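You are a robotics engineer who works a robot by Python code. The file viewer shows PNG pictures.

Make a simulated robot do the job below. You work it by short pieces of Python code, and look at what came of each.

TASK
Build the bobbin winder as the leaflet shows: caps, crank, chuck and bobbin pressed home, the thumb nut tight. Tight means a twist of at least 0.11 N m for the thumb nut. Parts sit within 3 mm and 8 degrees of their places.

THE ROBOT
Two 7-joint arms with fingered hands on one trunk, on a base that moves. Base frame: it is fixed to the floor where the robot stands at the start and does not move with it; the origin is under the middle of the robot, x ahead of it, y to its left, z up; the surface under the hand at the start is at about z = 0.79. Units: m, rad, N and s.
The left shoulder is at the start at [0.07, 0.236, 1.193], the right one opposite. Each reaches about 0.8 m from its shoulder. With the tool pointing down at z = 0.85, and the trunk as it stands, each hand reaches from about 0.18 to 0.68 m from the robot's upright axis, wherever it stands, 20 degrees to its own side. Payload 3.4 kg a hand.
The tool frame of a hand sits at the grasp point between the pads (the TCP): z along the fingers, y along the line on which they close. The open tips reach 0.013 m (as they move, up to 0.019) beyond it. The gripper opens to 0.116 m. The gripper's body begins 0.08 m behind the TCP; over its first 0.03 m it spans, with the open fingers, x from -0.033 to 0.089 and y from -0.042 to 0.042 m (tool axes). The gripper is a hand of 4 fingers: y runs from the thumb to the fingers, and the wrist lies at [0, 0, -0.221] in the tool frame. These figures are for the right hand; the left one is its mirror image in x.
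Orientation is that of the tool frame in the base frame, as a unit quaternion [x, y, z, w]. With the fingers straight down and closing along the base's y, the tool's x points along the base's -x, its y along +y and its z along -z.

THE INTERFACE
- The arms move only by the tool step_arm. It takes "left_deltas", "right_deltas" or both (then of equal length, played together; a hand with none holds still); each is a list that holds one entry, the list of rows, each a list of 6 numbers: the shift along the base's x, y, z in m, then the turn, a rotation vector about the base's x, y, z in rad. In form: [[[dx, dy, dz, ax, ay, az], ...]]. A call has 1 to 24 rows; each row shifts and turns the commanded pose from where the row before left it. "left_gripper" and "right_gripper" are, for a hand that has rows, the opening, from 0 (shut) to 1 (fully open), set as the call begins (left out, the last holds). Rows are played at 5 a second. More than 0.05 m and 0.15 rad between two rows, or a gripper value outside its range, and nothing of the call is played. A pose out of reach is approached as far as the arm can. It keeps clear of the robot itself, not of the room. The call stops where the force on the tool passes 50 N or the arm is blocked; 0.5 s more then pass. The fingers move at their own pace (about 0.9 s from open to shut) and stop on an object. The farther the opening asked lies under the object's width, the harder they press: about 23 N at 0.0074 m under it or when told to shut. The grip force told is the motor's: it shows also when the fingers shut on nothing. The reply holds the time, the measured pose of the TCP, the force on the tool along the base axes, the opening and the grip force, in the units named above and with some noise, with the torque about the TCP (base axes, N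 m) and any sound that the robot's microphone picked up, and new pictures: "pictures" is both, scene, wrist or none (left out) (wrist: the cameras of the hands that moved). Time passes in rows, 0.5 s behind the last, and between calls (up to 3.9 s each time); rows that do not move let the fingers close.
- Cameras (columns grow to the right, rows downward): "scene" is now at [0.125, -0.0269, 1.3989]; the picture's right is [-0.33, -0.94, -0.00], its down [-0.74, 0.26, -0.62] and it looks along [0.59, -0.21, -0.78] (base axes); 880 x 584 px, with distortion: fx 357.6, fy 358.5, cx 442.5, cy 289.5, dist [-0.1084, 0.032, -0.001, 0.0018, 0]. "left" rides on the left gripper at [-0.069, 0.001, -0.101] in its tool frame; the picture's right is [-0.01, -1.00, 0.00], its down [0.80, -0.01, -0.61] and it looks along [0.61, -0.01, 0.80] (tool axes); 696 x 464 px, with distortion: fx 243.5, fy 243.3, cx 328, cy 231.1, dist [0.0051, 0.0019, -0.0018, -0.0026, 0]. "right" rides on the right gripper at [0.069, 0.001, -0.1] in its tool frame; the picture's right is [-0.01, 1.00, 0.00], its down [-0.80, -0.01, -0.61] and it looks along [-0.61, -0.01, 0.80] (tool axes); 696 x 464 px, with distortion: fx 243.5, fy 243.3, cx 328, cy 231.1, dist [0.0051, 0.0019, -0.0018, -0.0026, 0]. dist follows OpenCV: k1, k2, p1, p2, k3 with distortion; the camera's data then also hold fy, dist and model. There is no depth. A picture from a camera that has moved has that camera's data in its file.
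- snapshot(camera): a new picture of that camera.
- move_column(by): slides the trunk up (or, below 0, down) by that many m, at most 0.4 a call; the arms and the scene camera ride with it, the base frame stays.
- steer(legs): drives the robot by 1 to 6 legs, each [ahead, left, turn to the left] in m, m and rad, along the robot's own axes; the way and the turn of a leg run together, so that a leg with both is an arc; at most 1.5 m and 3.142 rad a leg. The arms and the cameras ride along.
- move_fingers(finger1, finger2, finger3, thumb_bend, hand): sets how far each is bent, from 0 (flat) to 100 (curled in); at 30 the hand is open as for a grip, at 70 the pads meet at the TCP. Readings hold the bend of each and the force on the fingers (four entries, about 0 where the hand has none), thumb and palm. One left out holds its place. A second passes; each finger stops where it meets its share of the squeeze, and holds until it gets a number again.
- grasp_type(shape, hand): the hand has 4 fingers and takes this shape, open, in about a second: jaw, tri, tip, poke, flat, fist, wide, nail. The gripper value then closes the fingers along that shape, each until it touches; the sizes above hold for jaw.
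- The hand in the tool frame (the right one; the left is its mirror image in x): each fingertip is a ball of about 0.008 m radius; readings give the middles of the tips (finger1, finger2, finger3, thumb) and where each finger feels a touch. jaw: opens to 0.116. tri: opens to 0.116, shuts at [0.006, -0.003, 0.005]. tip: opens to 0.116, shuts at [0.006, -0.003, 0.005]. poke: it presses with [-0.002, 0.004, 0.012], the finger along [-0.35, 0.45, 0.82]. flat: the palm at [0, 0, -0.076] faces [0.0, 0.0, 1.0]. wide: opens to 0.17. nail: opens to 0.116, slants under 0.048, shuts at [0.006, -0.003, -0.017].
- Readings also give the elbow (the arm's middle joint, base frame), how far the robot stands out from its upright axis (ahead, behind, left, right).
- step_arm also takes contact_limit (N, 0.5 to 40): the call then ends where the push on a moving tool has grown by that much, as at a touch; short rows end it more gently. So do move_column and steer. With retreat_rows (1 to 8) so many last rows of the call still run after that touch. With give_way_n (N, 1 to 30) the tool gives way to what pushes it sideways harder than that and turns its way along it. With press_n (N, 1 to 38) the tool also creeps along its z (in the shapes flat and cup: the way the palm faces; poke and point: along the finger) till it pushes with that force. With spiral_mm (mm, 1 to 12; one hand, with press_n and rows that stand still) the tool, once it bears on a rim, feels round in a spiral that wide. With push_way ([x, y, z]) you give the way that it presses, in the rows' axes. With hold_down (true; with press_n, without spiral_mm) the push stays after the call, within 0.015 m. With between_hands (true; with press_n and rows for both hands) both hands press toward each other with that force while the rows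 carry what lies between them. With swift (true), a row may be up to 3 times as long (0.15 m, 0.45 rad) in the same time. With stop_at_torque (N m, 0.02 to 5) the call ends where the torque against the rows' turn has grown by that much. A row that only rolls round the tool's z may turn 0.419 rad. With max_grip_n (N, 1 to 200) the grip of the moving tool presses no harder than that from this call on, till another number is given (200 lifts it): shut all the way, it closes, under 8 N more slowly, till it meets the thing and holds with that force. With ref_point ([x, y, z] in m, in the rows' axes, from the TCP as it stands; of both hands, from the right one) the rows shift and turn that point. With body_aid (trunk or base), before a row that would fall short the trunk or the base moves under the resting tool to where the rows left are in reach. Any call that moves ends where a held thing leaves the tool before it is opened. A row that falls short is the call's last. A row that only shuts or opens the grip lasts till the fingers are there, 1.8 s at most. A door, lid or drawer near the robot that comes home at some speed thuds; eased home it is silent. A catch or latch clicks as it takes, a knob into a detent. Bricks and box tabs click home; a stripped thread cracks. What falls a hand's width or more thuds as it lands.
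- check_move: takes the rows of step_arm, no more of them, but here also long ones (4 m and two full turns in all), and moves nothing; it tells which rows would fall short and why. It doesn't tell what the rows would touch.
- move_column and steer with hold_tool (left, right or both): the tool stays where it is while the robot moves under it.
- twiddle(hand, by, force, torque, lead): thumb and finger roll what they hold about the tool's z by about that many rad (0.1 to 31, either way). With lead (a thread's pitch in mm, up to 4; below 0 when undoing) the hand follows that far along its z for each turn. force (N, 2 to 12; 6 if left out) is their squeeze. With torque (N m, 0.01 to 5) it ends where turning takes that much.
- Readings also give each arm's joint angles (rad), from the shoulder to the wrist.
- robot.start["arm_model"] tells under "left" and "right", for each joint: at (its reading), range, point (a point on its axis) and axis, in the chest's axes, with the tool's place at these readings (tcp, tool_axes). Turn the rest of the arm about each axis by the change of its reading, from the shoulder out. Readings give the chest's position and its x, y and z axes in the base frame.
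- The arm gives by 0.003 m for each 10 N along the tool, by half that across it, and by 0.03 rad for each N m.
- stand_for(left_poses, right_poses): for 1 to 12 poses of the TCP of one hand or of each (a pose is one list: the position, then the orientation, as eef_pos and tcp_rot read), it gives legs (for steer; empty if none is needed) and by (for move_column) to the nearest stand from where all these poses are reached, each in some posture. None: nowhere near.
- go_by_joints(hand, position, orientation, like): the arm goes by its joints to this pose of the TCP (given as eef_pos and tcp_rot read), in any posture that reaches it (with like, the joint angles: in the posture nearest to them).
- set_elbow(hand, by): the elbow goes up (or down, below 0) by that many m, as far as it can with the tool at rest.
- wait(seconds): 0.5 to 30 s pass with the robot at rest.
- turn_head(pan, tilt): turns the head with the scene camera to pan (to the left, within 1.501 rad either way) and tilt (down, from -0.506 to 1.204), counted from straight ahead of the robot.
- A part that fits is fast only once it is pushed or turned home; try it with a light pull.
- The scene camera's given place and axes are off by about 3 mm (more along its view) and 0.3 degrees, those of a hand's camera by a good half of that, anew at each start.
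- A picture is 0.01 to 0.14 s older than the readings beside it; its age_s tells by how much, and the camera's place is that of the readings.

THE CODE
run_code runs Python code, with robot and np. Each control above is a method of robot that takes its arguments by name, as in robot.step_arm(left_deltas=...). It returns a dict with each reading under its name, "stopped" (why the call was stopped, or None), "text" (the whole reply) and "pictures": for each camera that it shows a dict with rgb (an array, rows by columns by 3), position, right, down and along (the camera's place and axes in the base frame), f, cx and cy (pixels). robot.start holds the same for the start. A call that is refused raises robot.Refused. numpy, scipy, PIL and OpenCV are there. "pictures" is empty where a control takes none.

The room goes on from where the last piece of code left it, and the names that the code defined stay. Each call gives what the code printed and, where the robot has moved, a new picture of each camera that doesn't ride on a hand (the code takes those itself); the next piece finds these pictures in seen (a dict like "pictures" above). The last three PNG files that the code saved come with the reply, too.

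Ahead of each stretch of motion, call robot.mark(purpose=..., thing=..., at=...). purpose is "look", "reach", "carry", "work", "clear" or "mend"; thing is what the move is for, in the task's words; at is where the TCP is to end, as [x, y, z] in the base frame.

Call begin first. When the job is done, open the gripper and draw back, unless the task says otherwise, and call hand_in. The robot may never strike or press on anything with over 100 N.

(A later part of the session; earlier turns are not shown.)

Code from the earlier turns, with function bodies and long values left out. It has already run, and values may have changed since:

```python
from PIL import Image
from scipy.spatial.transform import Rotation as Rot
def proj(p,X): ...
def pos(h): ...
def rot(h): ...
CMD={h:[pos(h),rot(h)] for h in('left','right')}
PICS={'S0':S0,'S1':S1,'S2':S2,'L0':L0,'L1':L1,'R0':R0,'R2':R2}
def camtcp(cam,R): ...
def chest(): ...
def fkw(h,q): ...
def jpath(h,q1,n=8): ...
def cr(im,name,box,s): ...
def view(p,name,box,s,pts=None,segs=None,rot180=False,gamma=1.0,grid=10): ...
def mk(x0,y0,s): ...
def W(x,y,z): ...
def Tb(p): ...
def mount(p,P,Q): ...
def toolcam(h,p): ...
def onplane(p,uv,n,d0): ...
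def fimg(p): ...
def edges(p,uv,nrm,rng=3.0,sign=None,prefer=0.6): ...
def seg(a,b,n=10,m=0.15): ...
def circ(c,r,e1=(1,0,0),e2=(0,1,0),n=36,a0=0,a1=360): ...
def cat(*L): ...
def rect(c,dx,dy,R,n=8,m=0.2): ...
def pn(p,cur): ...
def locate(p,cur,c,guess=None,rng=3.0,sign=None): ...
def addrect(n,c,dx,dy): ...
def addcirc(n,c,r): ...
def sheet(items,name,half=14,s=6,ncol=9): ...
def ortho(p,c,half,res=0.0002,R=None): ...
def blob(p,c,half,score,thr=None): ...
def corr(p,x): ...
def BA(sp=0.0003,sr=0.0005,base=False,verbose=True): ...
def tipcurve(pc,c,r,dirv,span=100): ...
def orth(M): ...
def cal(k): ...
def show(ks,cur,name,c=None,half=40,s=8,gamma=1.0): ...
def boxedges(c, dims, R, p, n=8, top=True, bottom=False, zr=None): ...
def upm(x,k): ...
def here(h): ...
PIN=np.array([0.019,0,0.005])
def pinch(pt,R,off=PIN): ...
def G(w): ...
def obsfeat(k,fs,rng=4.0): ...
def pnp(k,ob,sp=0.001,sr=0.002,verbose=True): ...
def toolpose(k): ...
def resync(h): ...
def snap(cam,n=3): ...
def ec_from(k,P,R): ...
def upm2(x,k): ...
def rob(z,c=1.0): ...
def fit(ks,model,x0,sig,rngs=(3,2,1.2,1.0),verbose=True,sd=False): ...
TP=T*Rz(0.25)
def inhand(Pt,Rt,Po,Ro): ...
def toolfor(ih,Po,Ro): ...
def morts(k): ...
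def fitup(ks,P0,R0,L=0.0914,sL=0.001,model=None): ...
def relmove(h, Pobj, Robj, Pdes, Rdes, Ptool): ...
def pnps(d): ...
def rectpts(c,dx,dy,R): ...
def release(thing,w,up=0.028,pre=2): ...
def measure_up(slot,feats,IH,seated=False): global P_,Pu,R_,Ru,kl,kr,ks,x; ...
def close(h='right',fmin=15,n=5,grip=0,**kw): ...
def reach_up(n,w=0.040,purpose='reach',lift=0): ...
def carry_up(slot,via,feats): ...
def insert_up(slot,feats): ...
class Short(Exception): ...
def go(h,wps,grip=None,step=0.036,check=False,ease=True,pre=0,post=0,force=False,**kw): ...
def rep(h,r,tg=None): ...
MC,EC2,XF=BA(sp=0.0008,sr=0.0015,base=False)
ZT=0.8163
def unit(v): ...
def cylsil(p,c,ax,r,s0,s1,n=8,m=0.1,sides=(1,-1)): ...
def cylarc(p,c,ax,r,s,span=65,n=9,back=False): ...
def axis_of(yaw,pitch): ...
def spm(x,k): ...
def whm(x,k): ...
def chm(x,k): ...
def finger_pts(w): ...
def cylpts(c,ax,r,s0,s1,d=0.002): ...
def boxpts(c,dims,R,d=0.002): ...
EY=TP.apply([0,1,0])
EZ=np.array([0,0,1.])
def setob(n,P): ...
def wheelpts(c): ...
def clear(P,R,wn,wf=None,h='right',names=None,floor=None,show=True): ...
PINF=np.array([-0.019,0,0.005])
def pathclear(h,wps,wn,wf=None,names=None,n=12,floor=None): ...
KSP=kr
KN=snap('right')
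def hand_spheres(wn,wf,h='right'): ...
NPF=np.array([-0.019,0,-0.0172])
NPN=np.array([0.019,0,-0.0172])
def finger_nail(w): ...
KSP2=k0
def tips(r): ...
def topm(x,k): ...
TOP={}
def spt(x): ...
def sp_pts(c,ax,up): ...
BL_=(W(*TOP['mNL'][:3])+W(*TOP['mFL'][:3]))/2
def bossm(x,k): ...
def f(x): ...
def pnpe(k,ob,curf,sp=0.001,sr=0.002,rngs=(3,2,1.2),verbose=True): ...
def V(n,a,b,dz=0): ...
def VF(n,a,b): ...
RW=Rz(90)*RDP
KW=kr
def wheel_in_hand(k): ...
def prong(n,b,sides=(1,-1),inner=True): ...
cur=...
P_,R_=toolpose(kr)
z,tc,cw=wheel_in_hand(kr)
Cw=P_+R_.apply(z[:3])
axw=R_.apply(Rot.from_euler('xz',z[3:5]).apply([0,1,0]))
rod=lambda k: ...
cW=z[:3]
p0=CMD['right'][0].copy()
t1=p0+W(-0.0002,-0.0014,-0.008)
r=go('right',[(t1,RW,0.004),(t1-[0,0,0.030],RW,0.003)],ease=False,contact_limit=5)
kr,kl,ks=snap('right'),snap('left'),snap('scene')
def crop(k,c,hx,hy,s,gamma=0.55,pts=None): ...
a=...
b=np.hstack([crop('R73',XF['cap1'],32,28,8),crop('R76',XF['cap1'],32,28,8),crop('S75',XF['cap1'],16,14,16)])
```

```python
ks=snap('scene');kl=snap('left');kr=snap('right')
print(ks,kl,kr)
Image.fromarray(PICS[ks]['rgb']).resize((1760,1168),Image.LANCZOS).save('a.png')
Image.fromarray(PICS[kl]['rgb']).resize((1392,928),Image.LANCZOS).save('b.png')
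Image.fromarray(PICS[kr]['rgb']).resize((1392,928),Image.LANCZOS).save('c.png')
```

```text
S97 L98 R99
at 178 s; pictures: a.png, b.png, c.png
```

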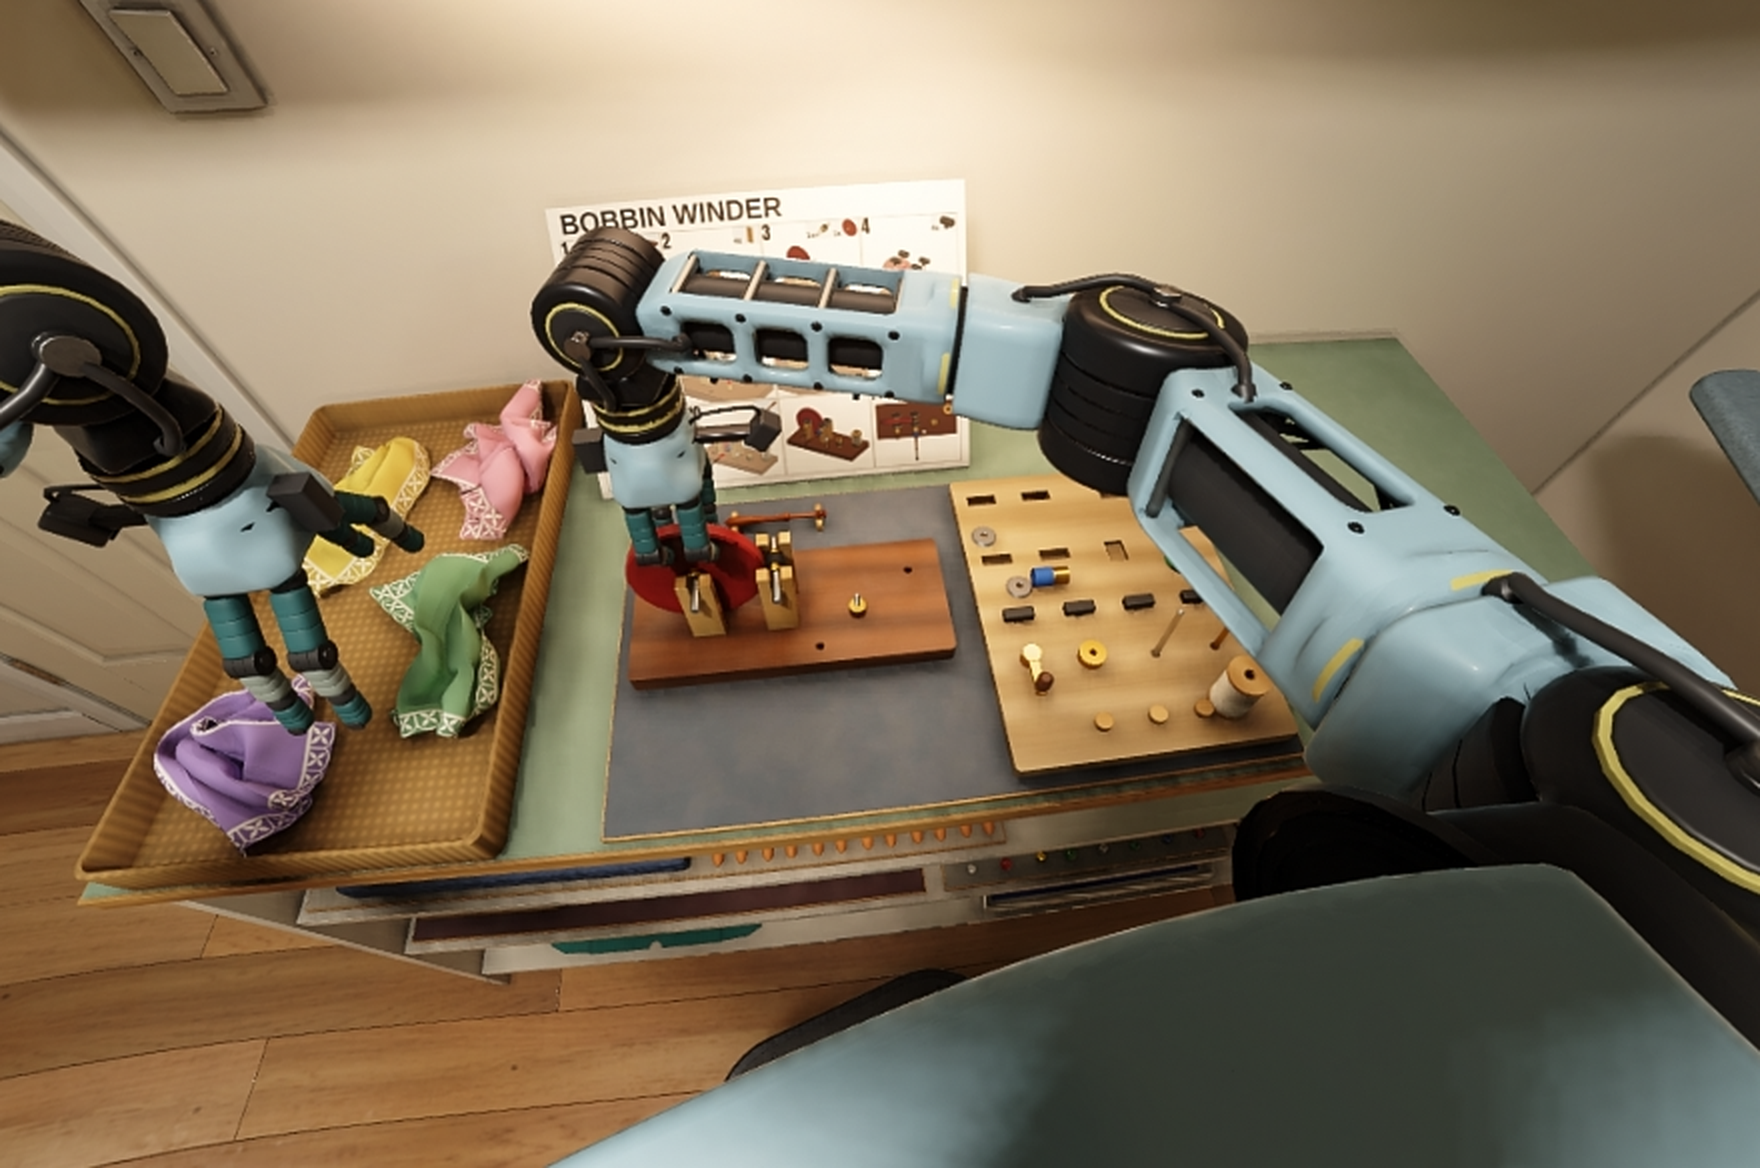

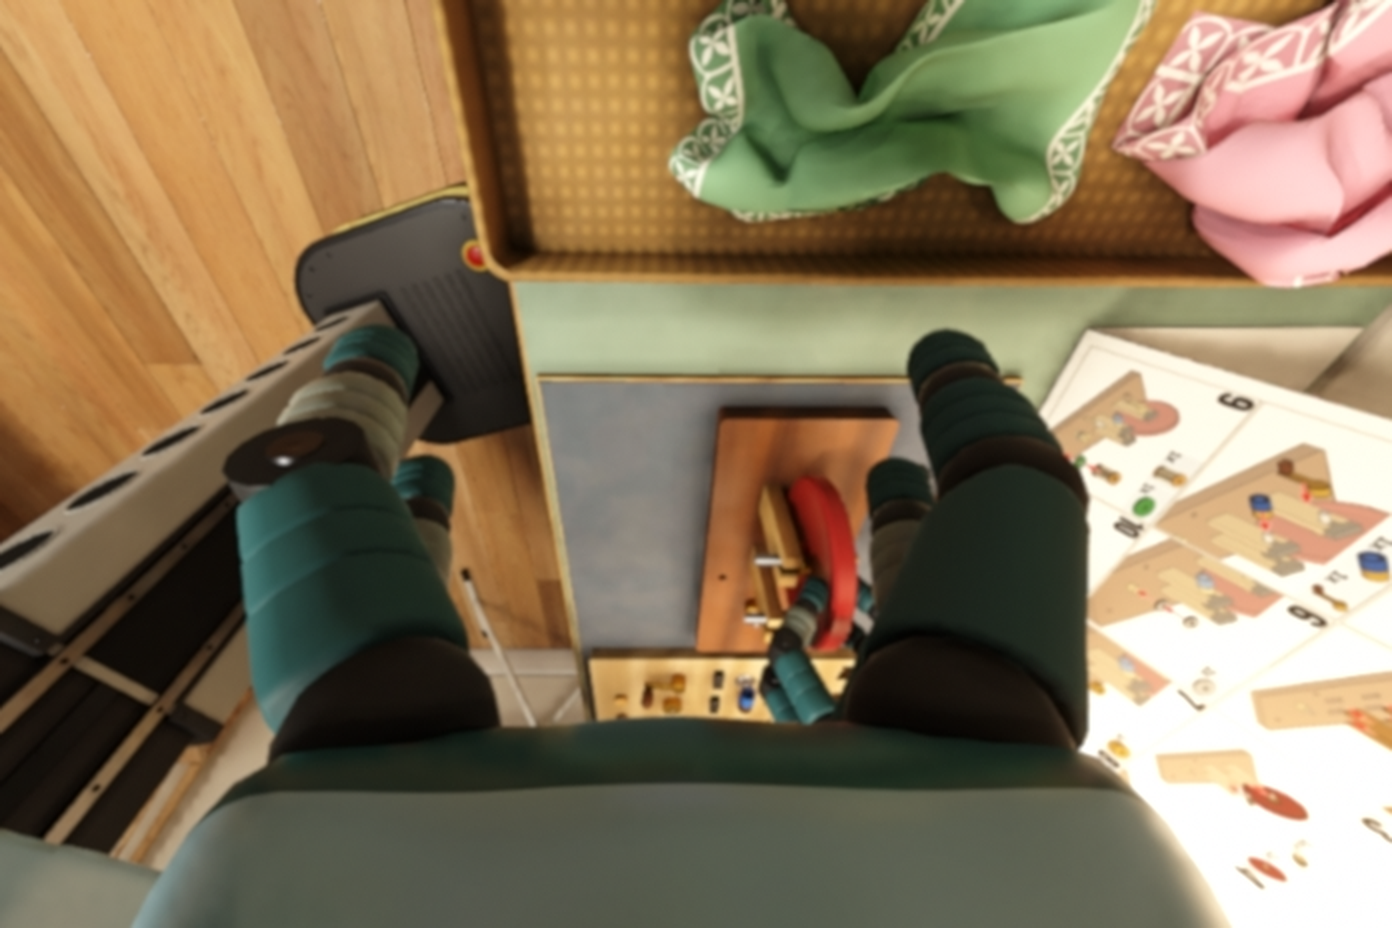

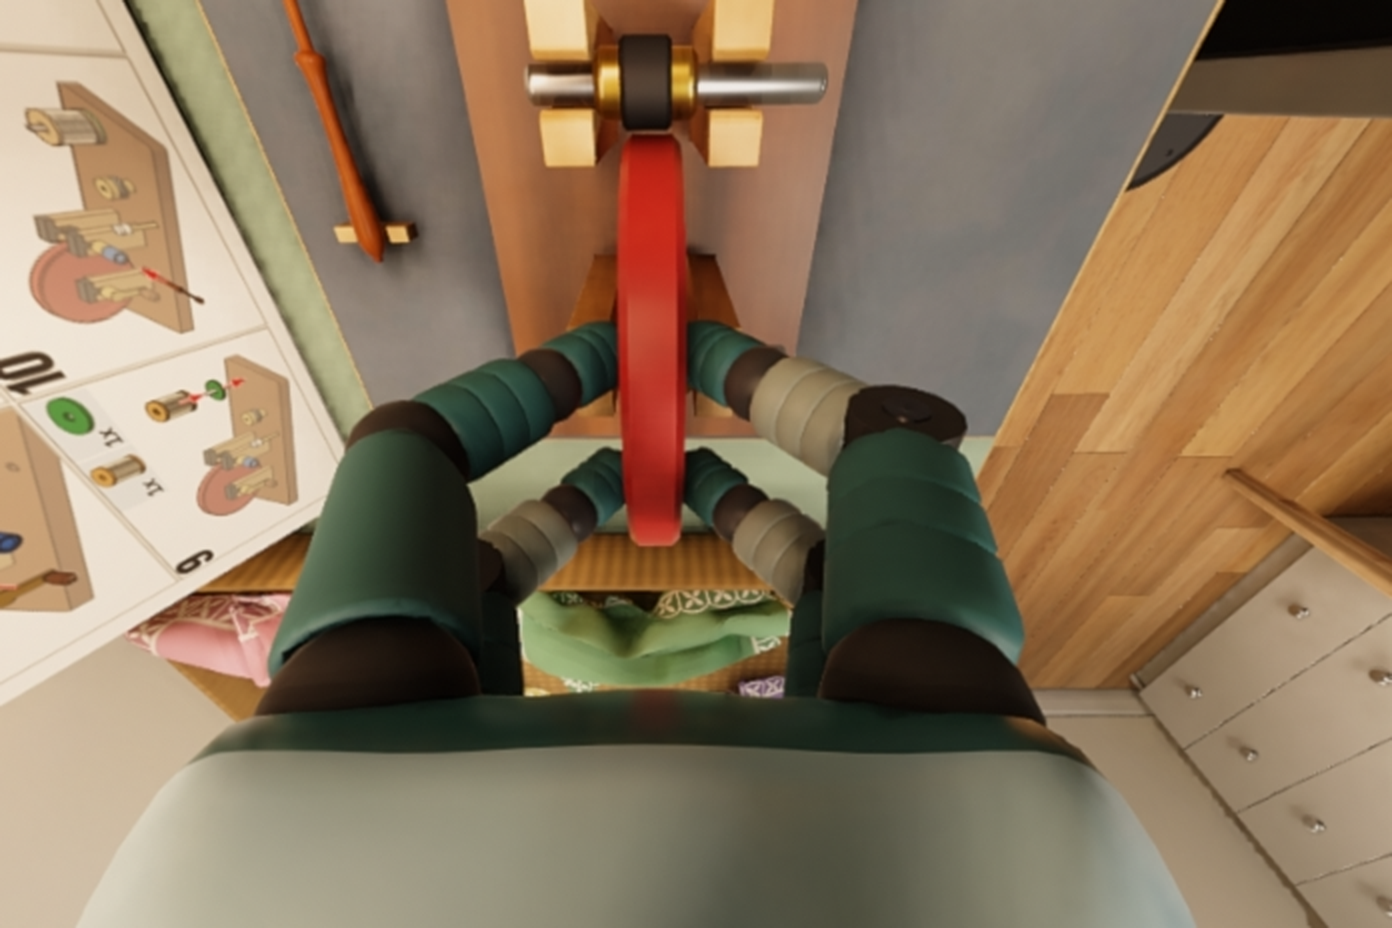

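```python
import os
print([f for f in os.listdir('.') if f.endswith('png')][:80])
# distance of each stored camera to each cap
res=[]
for k,p in PICS.items():
    for n in('cap1','cap2','cap3','cap4'):
        uv=proj(p,XF[n])[0];d=XF[n]-np.array(p['position'])
        H,Wd=p['rgb'].shape[:2]
        if d@np.array(p['along'])>0 and 20<uv[0]<Wd-20 and 20<uv[1]<H-20 and k[0]=='R':
            res.append((np.linalg.norm(d),k,n,uv.round(0),np.degrees(np.arcsin(-d[2]/np.linalg.norm(d))).round(0),Tb(d).round(3)))
res.sort(key=lambda r:r[0])
for r in res[:40]: print(round(r[0],3),*r[1:])
```

```text
['FR.png', 'r.png', 'a.png', 'FL.png', 'c.png', 's.png', 'l.png', 'NR.png', 'b.png']
0.088 R57 cap3 [324. 116.] 78.0 [ 0.018 -0.001 -0.086]
0.088 R61 cap3 [325. 122.] 77.0 [ 0.02  -0.001 -0.086]
0.088 R62 cap3 [325. 122.] 77.0 [ 0.02  -0.001 -0.086]
0.089 R63 cap3 [324. 121.] 77.0 [ 0.02  -0.001 -0.086]
0.089 R64 cap3 [325. 117.] 78.0 [ 0.018 -0.001 -0.087]
0.09 R60 cap3 [322. 119.] 77.0 [ 0.02  -0.002 -0.088]
0.091 R65 cap3 [328. 120.] 77.0 [ 0.02   0.    -0.089]
0.092 R66 cap3 [328. 119.] 78.0 [ 0.02  0.   -0.09]
0.094 R56 cap3 [330. 116.] 78.0 [ 0.019  0.001 -0.092]
0.097 R68 cap3 [324. 118.] 86.0 [ 0.006 -0.002 -0.097]
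0.099 R58 cap3 [324. 111.] 79.0 [ 0.019 -0.001 -0.097]
0.099 R67 cap3 [324. 120.] 85.0 [ 0.008 -0.002 -0.099]
0.101 R59 cap3 [321. 111.] 79.0 [ 0.02  -0.002 -0.099]
0.106 R57 cap2 [507. 114.] 55.0 [ 0.018  0.059 -0.087]
0.106 R61 cap2 [506. 119.] 54.0 [ 0.02   0.059 -0.086]
0.106 R62 cap2 [506. 119.] 54.0 [ 0.02   0.059 -0.086]
0.107 R63 cap2 [505. 119.] 54.0 [ 0.02   0.059 -0.087]
0.107 R60 cap2 [501. 117.] 55.0 [ 0.019  0.058 -0.088]
0.107 R64 cap2 [506. 114.] 55.0 [ 0.018  0.059 -0.087]
0.108 R61 cap4 [142. 123.] 53.0 [ 0.02  -0.061 -0.086]
0.108 R62 cap4 [142. 123.] 53.0 [ 0.02  -0.061 -0.086]
0.108 R57 cap4 [139. 118.] 53.0 [ 0.019 -0.061 -0.087]
0.108 R63 cap4 [142. 122.] 53.0 [ 0.02  -0.061 -0.087]
0.108 R64 cap4 [143. 118.] 54.0 [ 0.019 -0.061 -0.087]
0.109 R60 cap4 [142. 120.] 53.0 [ 0.02  -0.062 -0.088]
0.109 R65 cap4 [150. 121.] 55.0 [ 0.02  -0.06  -0.089]
0.109 R65 cap2 [504. 117.] 55.0 [ 0.02   0.06  -0.089]
0.11 R66 cap4 [151. 120.] 55.0 [ 0.02 -0.06 -0.09]
0.11 R66 cap2 [504. 117.] 55.0 [ 0.02  0.06 -0.09]
0.111 R56 cap4 [157. 117.] 56.0 [ 0.019 -0.059 -0.092]
0.112 R56 cap2 [502. 113.] 55.0 [ 0.019  0.061 -0.092]
0.112 R69 cap3 [320. 114.] 87.0 [ 0.004 -0.003 -0.112]
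0.113 R68 cap2 [490. 117.] 59.0 [ 0.006  0.058 -0.097]
0.115 R67 cap2 [487. 119.] 59.0 [ 0.008  0.058 -0.099]
0.115 R58 cap2 [489. 109.] 58.0 [ 0.019  0.059 -0.097]
0.115 R68 cap4 [158. 118.] 57.0 [ 0.007 -0.062 -0.097]
0.116 R59 cap2 [482. 109.] 59.0 [ 0.019  0.058 -0.099]
0.116 R58 cap4 [158. 113.] 56.0 [ 0.019 -0.061 -0.097]
0.117 R67 cap4 [160. 119.] 58.0 [ 0.009 -0.062 -0.099]
0.119 R59 cap4 [158. 112.] 57.0 [ 0.02  -0.063 -0.099]
at 178 s; pictures: none, as the robot has not moved
```

```python
def boxsegs(c,d,R):
    C=lambda sx,sy,sz:np.array(c)+R.apply([sx*d[0]/2,sy*d[1]/2,sz*d[2]/2])
    S=[]
    for sz in(1,-1): S.append(np.array([C(1,1,sz),C(-1,1,sz),C(-1,-1,sz),C(1,-1,sz),C(1,1,sz)]))
    for sx in(1,-1):
        for sy in(1,-1): S.append(np.array([C(sx,sy,1),C(sx,sy,-1)]))
    return S
ims=[]
for k,n in(('R57','cap3'),('R57','cap2'),('R57','cap4'),('R57','cap1'),('R86','cap2'),('R47','cap2')):
    p=cal(k);c=XF[n].copy();c[2]=ZT+0.0035;uv=proj(p,c)[0]
    a=view(p,None,(uv[0]-60,uv[1]-35,uv[0]+60,uv[1]+35),5,gamma=0.55)
    ims.append(a)
Image.fromarray(np.vstack([np.hstack(ims[:3]),np.hstack(ims[3:])])).save('a.png')
# leaflet step 4
print([ (k,) for k in PICS if k[0]=='L'])
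```

```text
[('L0',), ('L1',), ('L15',), ('L18',), ('L22',), ('L25',), ('L28',), ('L32',), ('L35',), ('L39',), ('L42',), ('L45',), ('L71',), ('L74',), ('L80',), ('L85',), ('L92',), ('L95',), ('L98',)]
at 178 s; pictures: a.png
```

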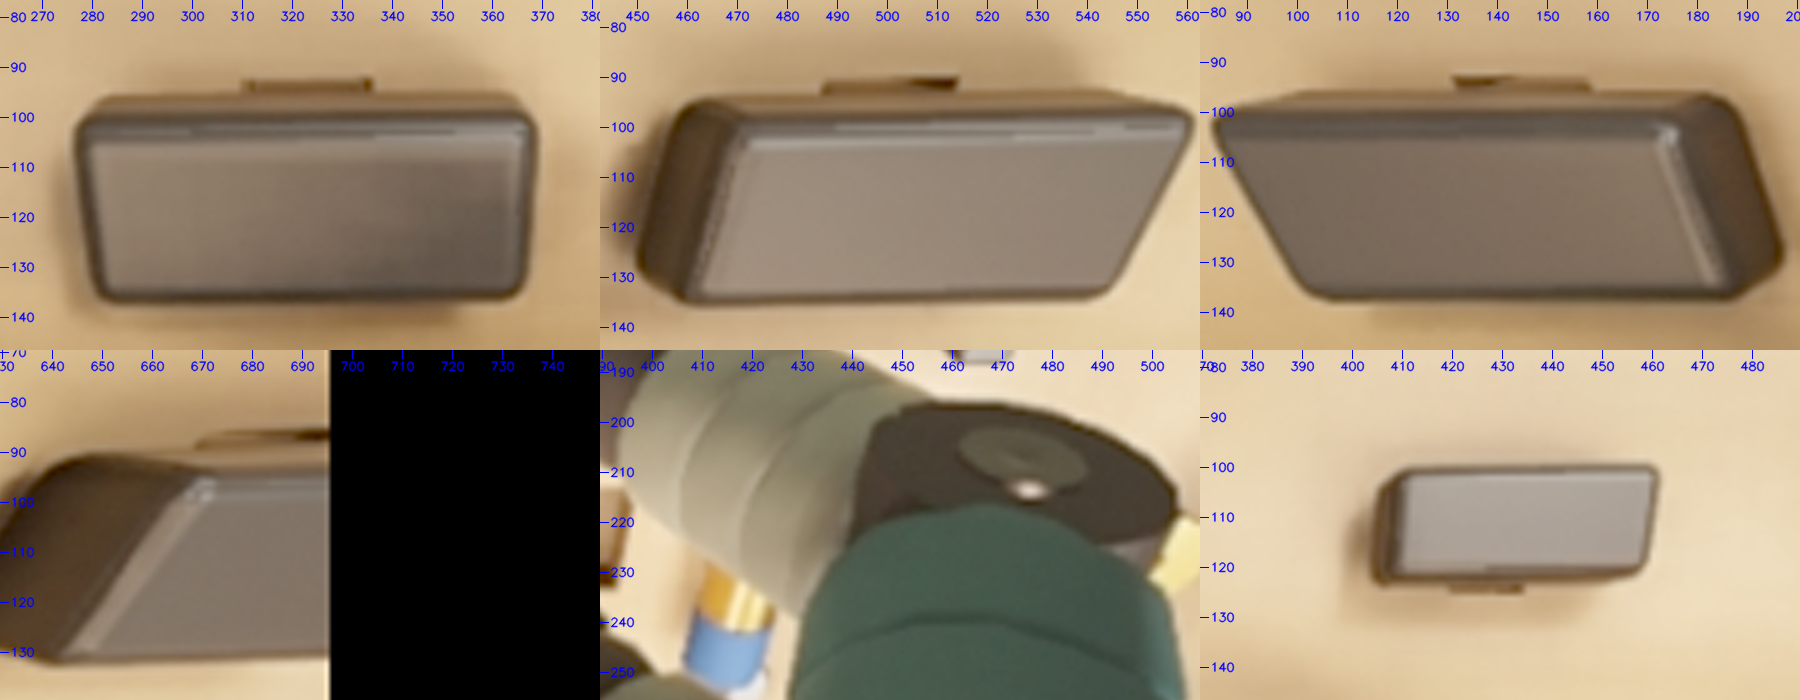

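```python
from scipy.spatial import ConvexHull
def rbox_sil(p,c,d,R,rr=0.0012,n=7):
    # silhouette edges of a rounded box seen from camera p
    cam=np.array(p['position']);h=np.array(d)/2-rr;cl=R.inv().apply(cam-c);out=[]
    for ax in range(3):
        a,b=[i for i in range(3) if i!=ax]
        for sa in(1,-1):
            for sb in(1,-1):
                e=np.zeros(3);e[a]=sa*h[a];e[b]=sb*h[b]
                v=cl-e;v[ax]=0
                fa=sa*v[a]>0;fb=sb*v[b]>0
                if fa==fb: continue
                nrm=np.zeros(3);nrm[a]=-v[b];nrm[b]=v[a];nrm/=np.linalg.norm(nrm)
                if sa*nrm[a]+sb*nrm[b]<0: nrm=-nrm
                q=e+rr*nrm;u=np.zeros(3);u[ax]=h[ax]
                out.append(seg(c+R.apply(q-u),c+R.apply(q+u),n if h[ax]>0.004 else 2,0.15))
    return cat(*out)
ks_=['R57','R56','R68','R47','R69']
pn_={k:['cap2','cap3','cap4'] for k in ks_};pn_['R47']=['cap1','cap2','cap3']
def mod(x,k):
    p=cal(k);i=ks_.index(k);sh=np.r_[x[4+3*i:7+3*i]];o=[]
    for n in pn_[k]:
        c=XF[n].copy();c[2]=ZT+x[2]/2;o.append(rbox_sil(p,c+sh,(x[0],x[1],x[2]),TP,x[3]))
    return cat(*o)
x=fit(ks_,mod,[0.012,0.030,0.007,0.0012]+[0]*15,[0.002,0.002,0.002,0.0003]+[0.001]*15,sd=True)
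print((x*1000).round(2))
ims=[]
for k,n in(('R57','cap3'),('R57','cap2'),('R57','cap4'),('R68','cap2'),('R47','cap2'),('R47','cap1')):
    p=cal(k);c=XF[n].copy();uv=proj(p,c)[0]
    ims.append(view(p,None,(uv[0]-60,uv[1]-35,uv[0]+60,uv[1]+35),5,gamma=0.55,pts=mod(x,k)[0]))
Image.fromarray(np.vstack([np.hstack(ims[:3]),np.hstack(ims[3:])])).save('a.png')
print(NPN,NPF,PIN,PINF)
```

```text
med res px 0.16 n 401 sd [0.05 0.11 0.31 0.23 0.05 0.04 0.19 0.05 0.04 0.19 0.04 0.09 0.23 0.09 0.1  0.25 0.05 0.09 0.25]
[11.76 29.73  8.61  1.06  0.24  0.08 -1.23 -0.65  0.34 -1.39 -0.33  0.19 -0.58 -0.33  0.6  -1.13 -0.27  0.78 -1.61]
[ 0.019   0.     -0.0172] [-0.019   0.     -0.0172] [0.019 0.    0.005] [-0.019  0.     0.005]
at 178 s; pictures: a.png
```

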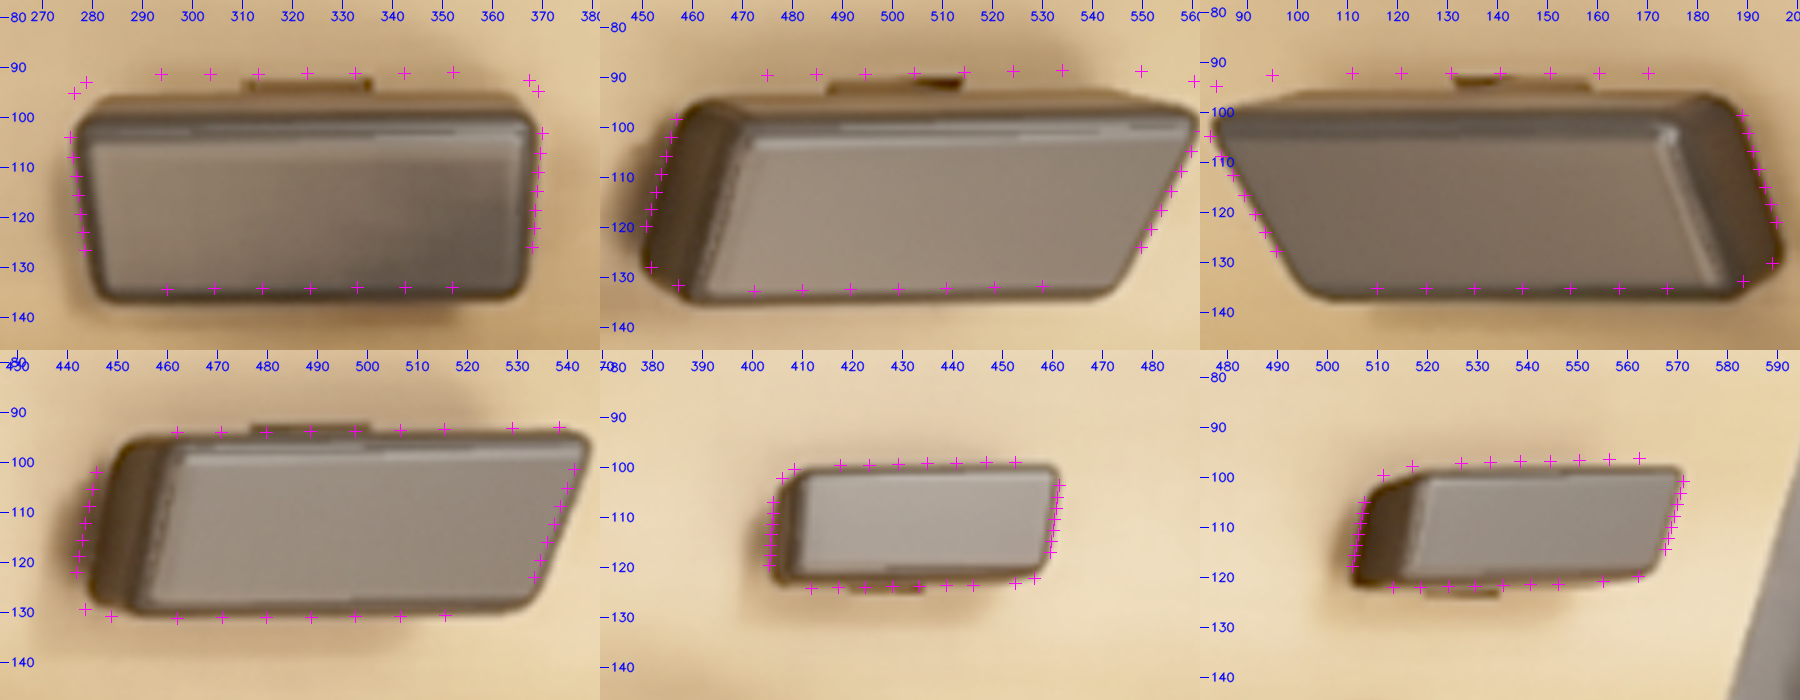

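```python
x0=[0.012,0.030,0.008,0.0012]+[0.0012,0,0]+[0,0,0]*4
x=fit(ks_,mod,x0,[0.002,0.002,0.002,0.0003]+[0.0015]*15,rngs=(4,3,2,1.5,1.2),sd=True)
print((x*1000).round(2))
ims=[]
for k,n in(('R57','cap3'),('R57','cap2'),('R57','cap4'),('R68','cap2'),('R47','cap2'),('R47','cap1')):
    p=cal(k);c=XF[n].copy();uv=proj(p,c)[0]
    ims.append(view(p,None,(uv[0]-60,uv[1]-35,uv[0]+60,uv[1]+35),5,gamma=0.55,pts=mod(x,k)[0]))
Image.fromarray(np.vstack([np.hstack(ims[:3]),np.hstack(ims[3:])])).save('a.png')
# leaflet views
for k in('L98','R99','R91','R94'):
    pass
```

```text
med res px 0.13 n 465 sd [0.05 0.09 0.24 0.19 0.04 0.04 0.16 0.04 0.04 0.16 0.04 0.04 0.17 0.08 0.1  0.23 0.04 0.05 0.17]
[11.71 29.69  9.54  1.62  1.29 -0.09 -1.76 -0.63  0.33 -1.93 -0.17  1.21 -1.21 -0.36  0.61 -1.66 -0.12  1.88 -0.6 ]
at 178 s; pictures: a.png
```

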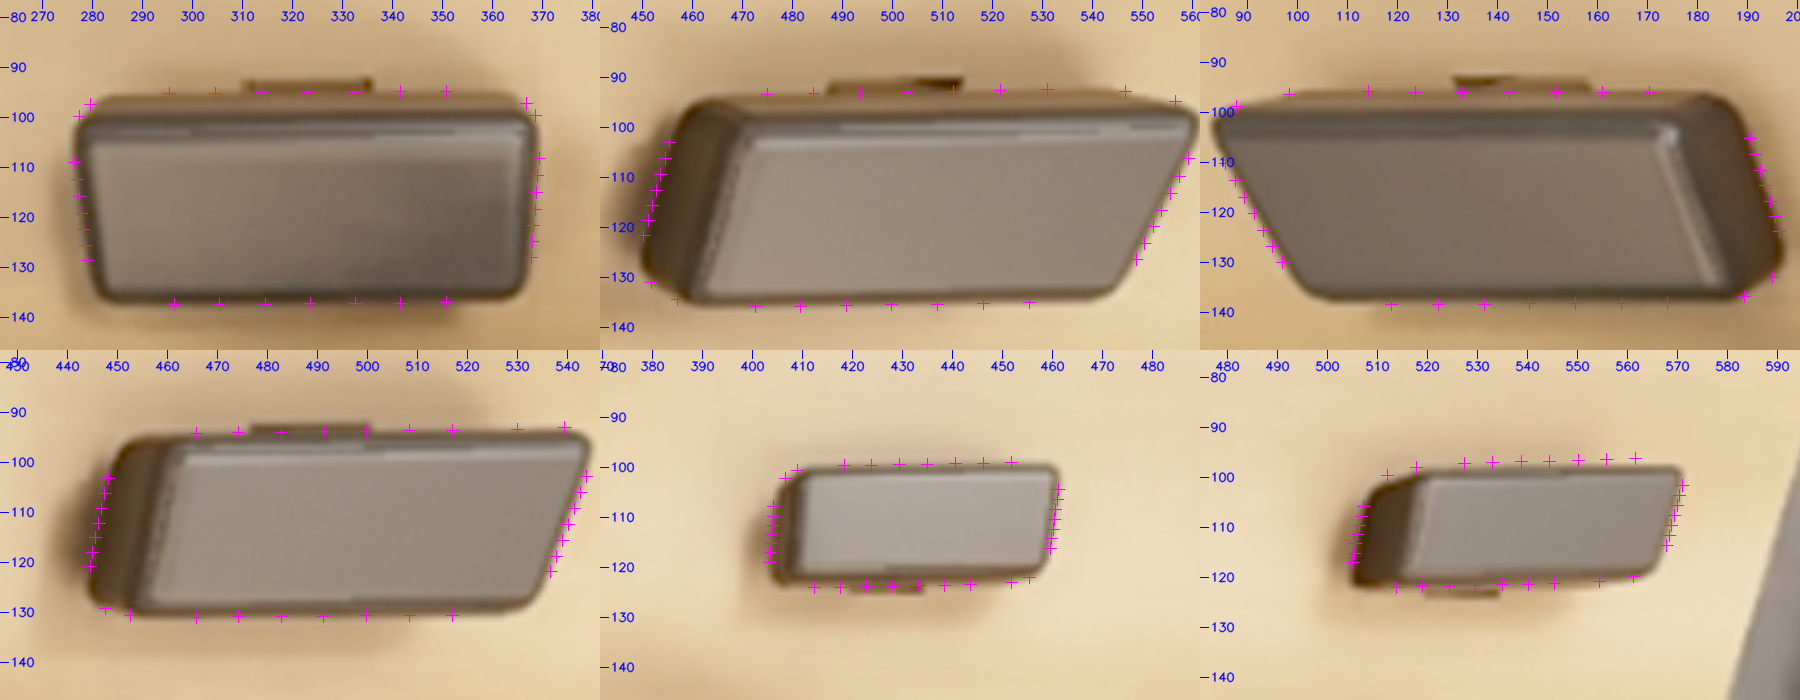

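```python
tg={'pin':W(0.48,-0.19,0.85),'gpin':W(0.48,-0.25,0.85),'crank':W(0.47,-0.075,0.83),'spool':np.array([0.379,-0.309,0.85])}
for n,X in tg.items():
    o=[]
    for k,p in PICS.items():
        uv=proj(p,X)[0];d=X-np.array(p['position']);H,Wd=p['rgb'].shape[:2]
        if d@np.array(p['along'])>0.05 and 15<uv[0]<Wd-15 and 15<uv[1]<(H-15 if k[0]=='S' else 340) and k[0]!='S':
            o.append((round(np.linalg.norm(d),2),k,uv.round(0).astype(int).tolist()))
    print(n,sorted(o)[:14])
print([(k,Tb(PICS[k]['position']).round(3).tolist()) for k in PICS if k[0]=='S'])
```

```text
pin [(np.float64(0.28), 'R87', [582, 220]), (np.float64(0.28), 'R88', [582, 219]), (np.float64(0.3), 'R86', [543, 194]), (np.float64(0.31), 'R89', [545, 191]), (np.float64(0.36), 'R2', [281, 92]), (np.float64(0.4), 'R0', [372, 183]), (np.float64(0.45), 'L0', [541, 180])]
gpin [(np.float64(0.26), 'R87', [643, 143]), (np.float64(0.26), 'R88', [643, 141]), (np.float64(0.29), 'R86', [584, 125]), (np.float64(0.29), 'R89', [586, 122]), (np.float64(0.37), 'R2', [232, 75]), (np.float64(0.39), 'R0', [334, 178]), (np.float64(0.49), 'L0', [579, 187])]
crank [(np.float64(0.24), 'R70', [124, 34]), (np.float64(0.24), 'R73', [124, 34]), (np.float64(0.36), 'R87', [513, 293]), (np.float64(0.36), 'R88', [513, 292]), (np.float64(0.38), 'R2', [366, 110]), (np.float64(0.38), 'R86', [492, 266]), (np.float64(0.38), 'R89', [494, 263]), (np.float64(0.4), 'L0', [454, 168]), (np.float64(0.45), 'R0', [438, 182])]
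spool [(np.float64(0.33), 'R86', [654, 131]), (np.float64(0.33), 'R89', [654, 128]), (np.float64(0.37), 'R0', [345, 142]), (np.float64(0.37), 'R2', [240, 18]), (np.float64(0.5), 'L0', [547, 219])]
[('S0', [0.128, -0.006, 1.399]), ('S1', [0.127, -0.005, 1.402]), ('S2', [0.183, 0.097, 1.394]), ('S4', [0.184, 0.097, 1.393]), ('S13', [0.184, 0.097, 1.394]), ('S16', [0.184, 0.099, 1.394]), ('S19', [0.184, 0.098, 1.394]), ('S23', [0.184, 0.098, 1.395]), ('S26', [0.184, 0.098, 1.394]), ('S29', [0.184, 0.098, 1.394]), ('S33', [0.184, 0.099, 1.394]), ('S36', [0.184, 0.099, 1.394]), ('S40', [0.184, 0.098, 1.394]), ('S43', [0.184, 0.098, 1.394]), ('S46', [0.184, 0.098, 1.394]), ('S55', [0.184, 0.097, 1.394]), ('S72', [0.184, 0.098, 1.394]), ('S75', [0.184, 0.098, 1.394]), ('S81', [0.184, 0.098, 1.394]), ('S84', [0.184, 0.098, 1.394]), ('S90', [0.185, 0.096, 1.394]), ('S93', [0.184, 0.099, 1.393]), ('S96', [0.184, 0.099, 1.393]), ('S97', [0.184, 0.099, 1.393])]
at 178 s; pictures: none, as the robot has not moved
```

```python
pnps({'S97':['hS','hG','tNL','tFL','washer2','nut','cap1','cap2','cap3']})
view(cal('S97'),'a.png',(485,255,655,395),10,gamma=0.8)
view(cal('R87'),'b.png',(470,80,696,330),5,gamma=0.9)
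view(cal('R73'),'c.png',(40,0,240,130),8,gamma=0.9);None
```

```text
at 178 s; pictures: a.png, b.png, c.png
```

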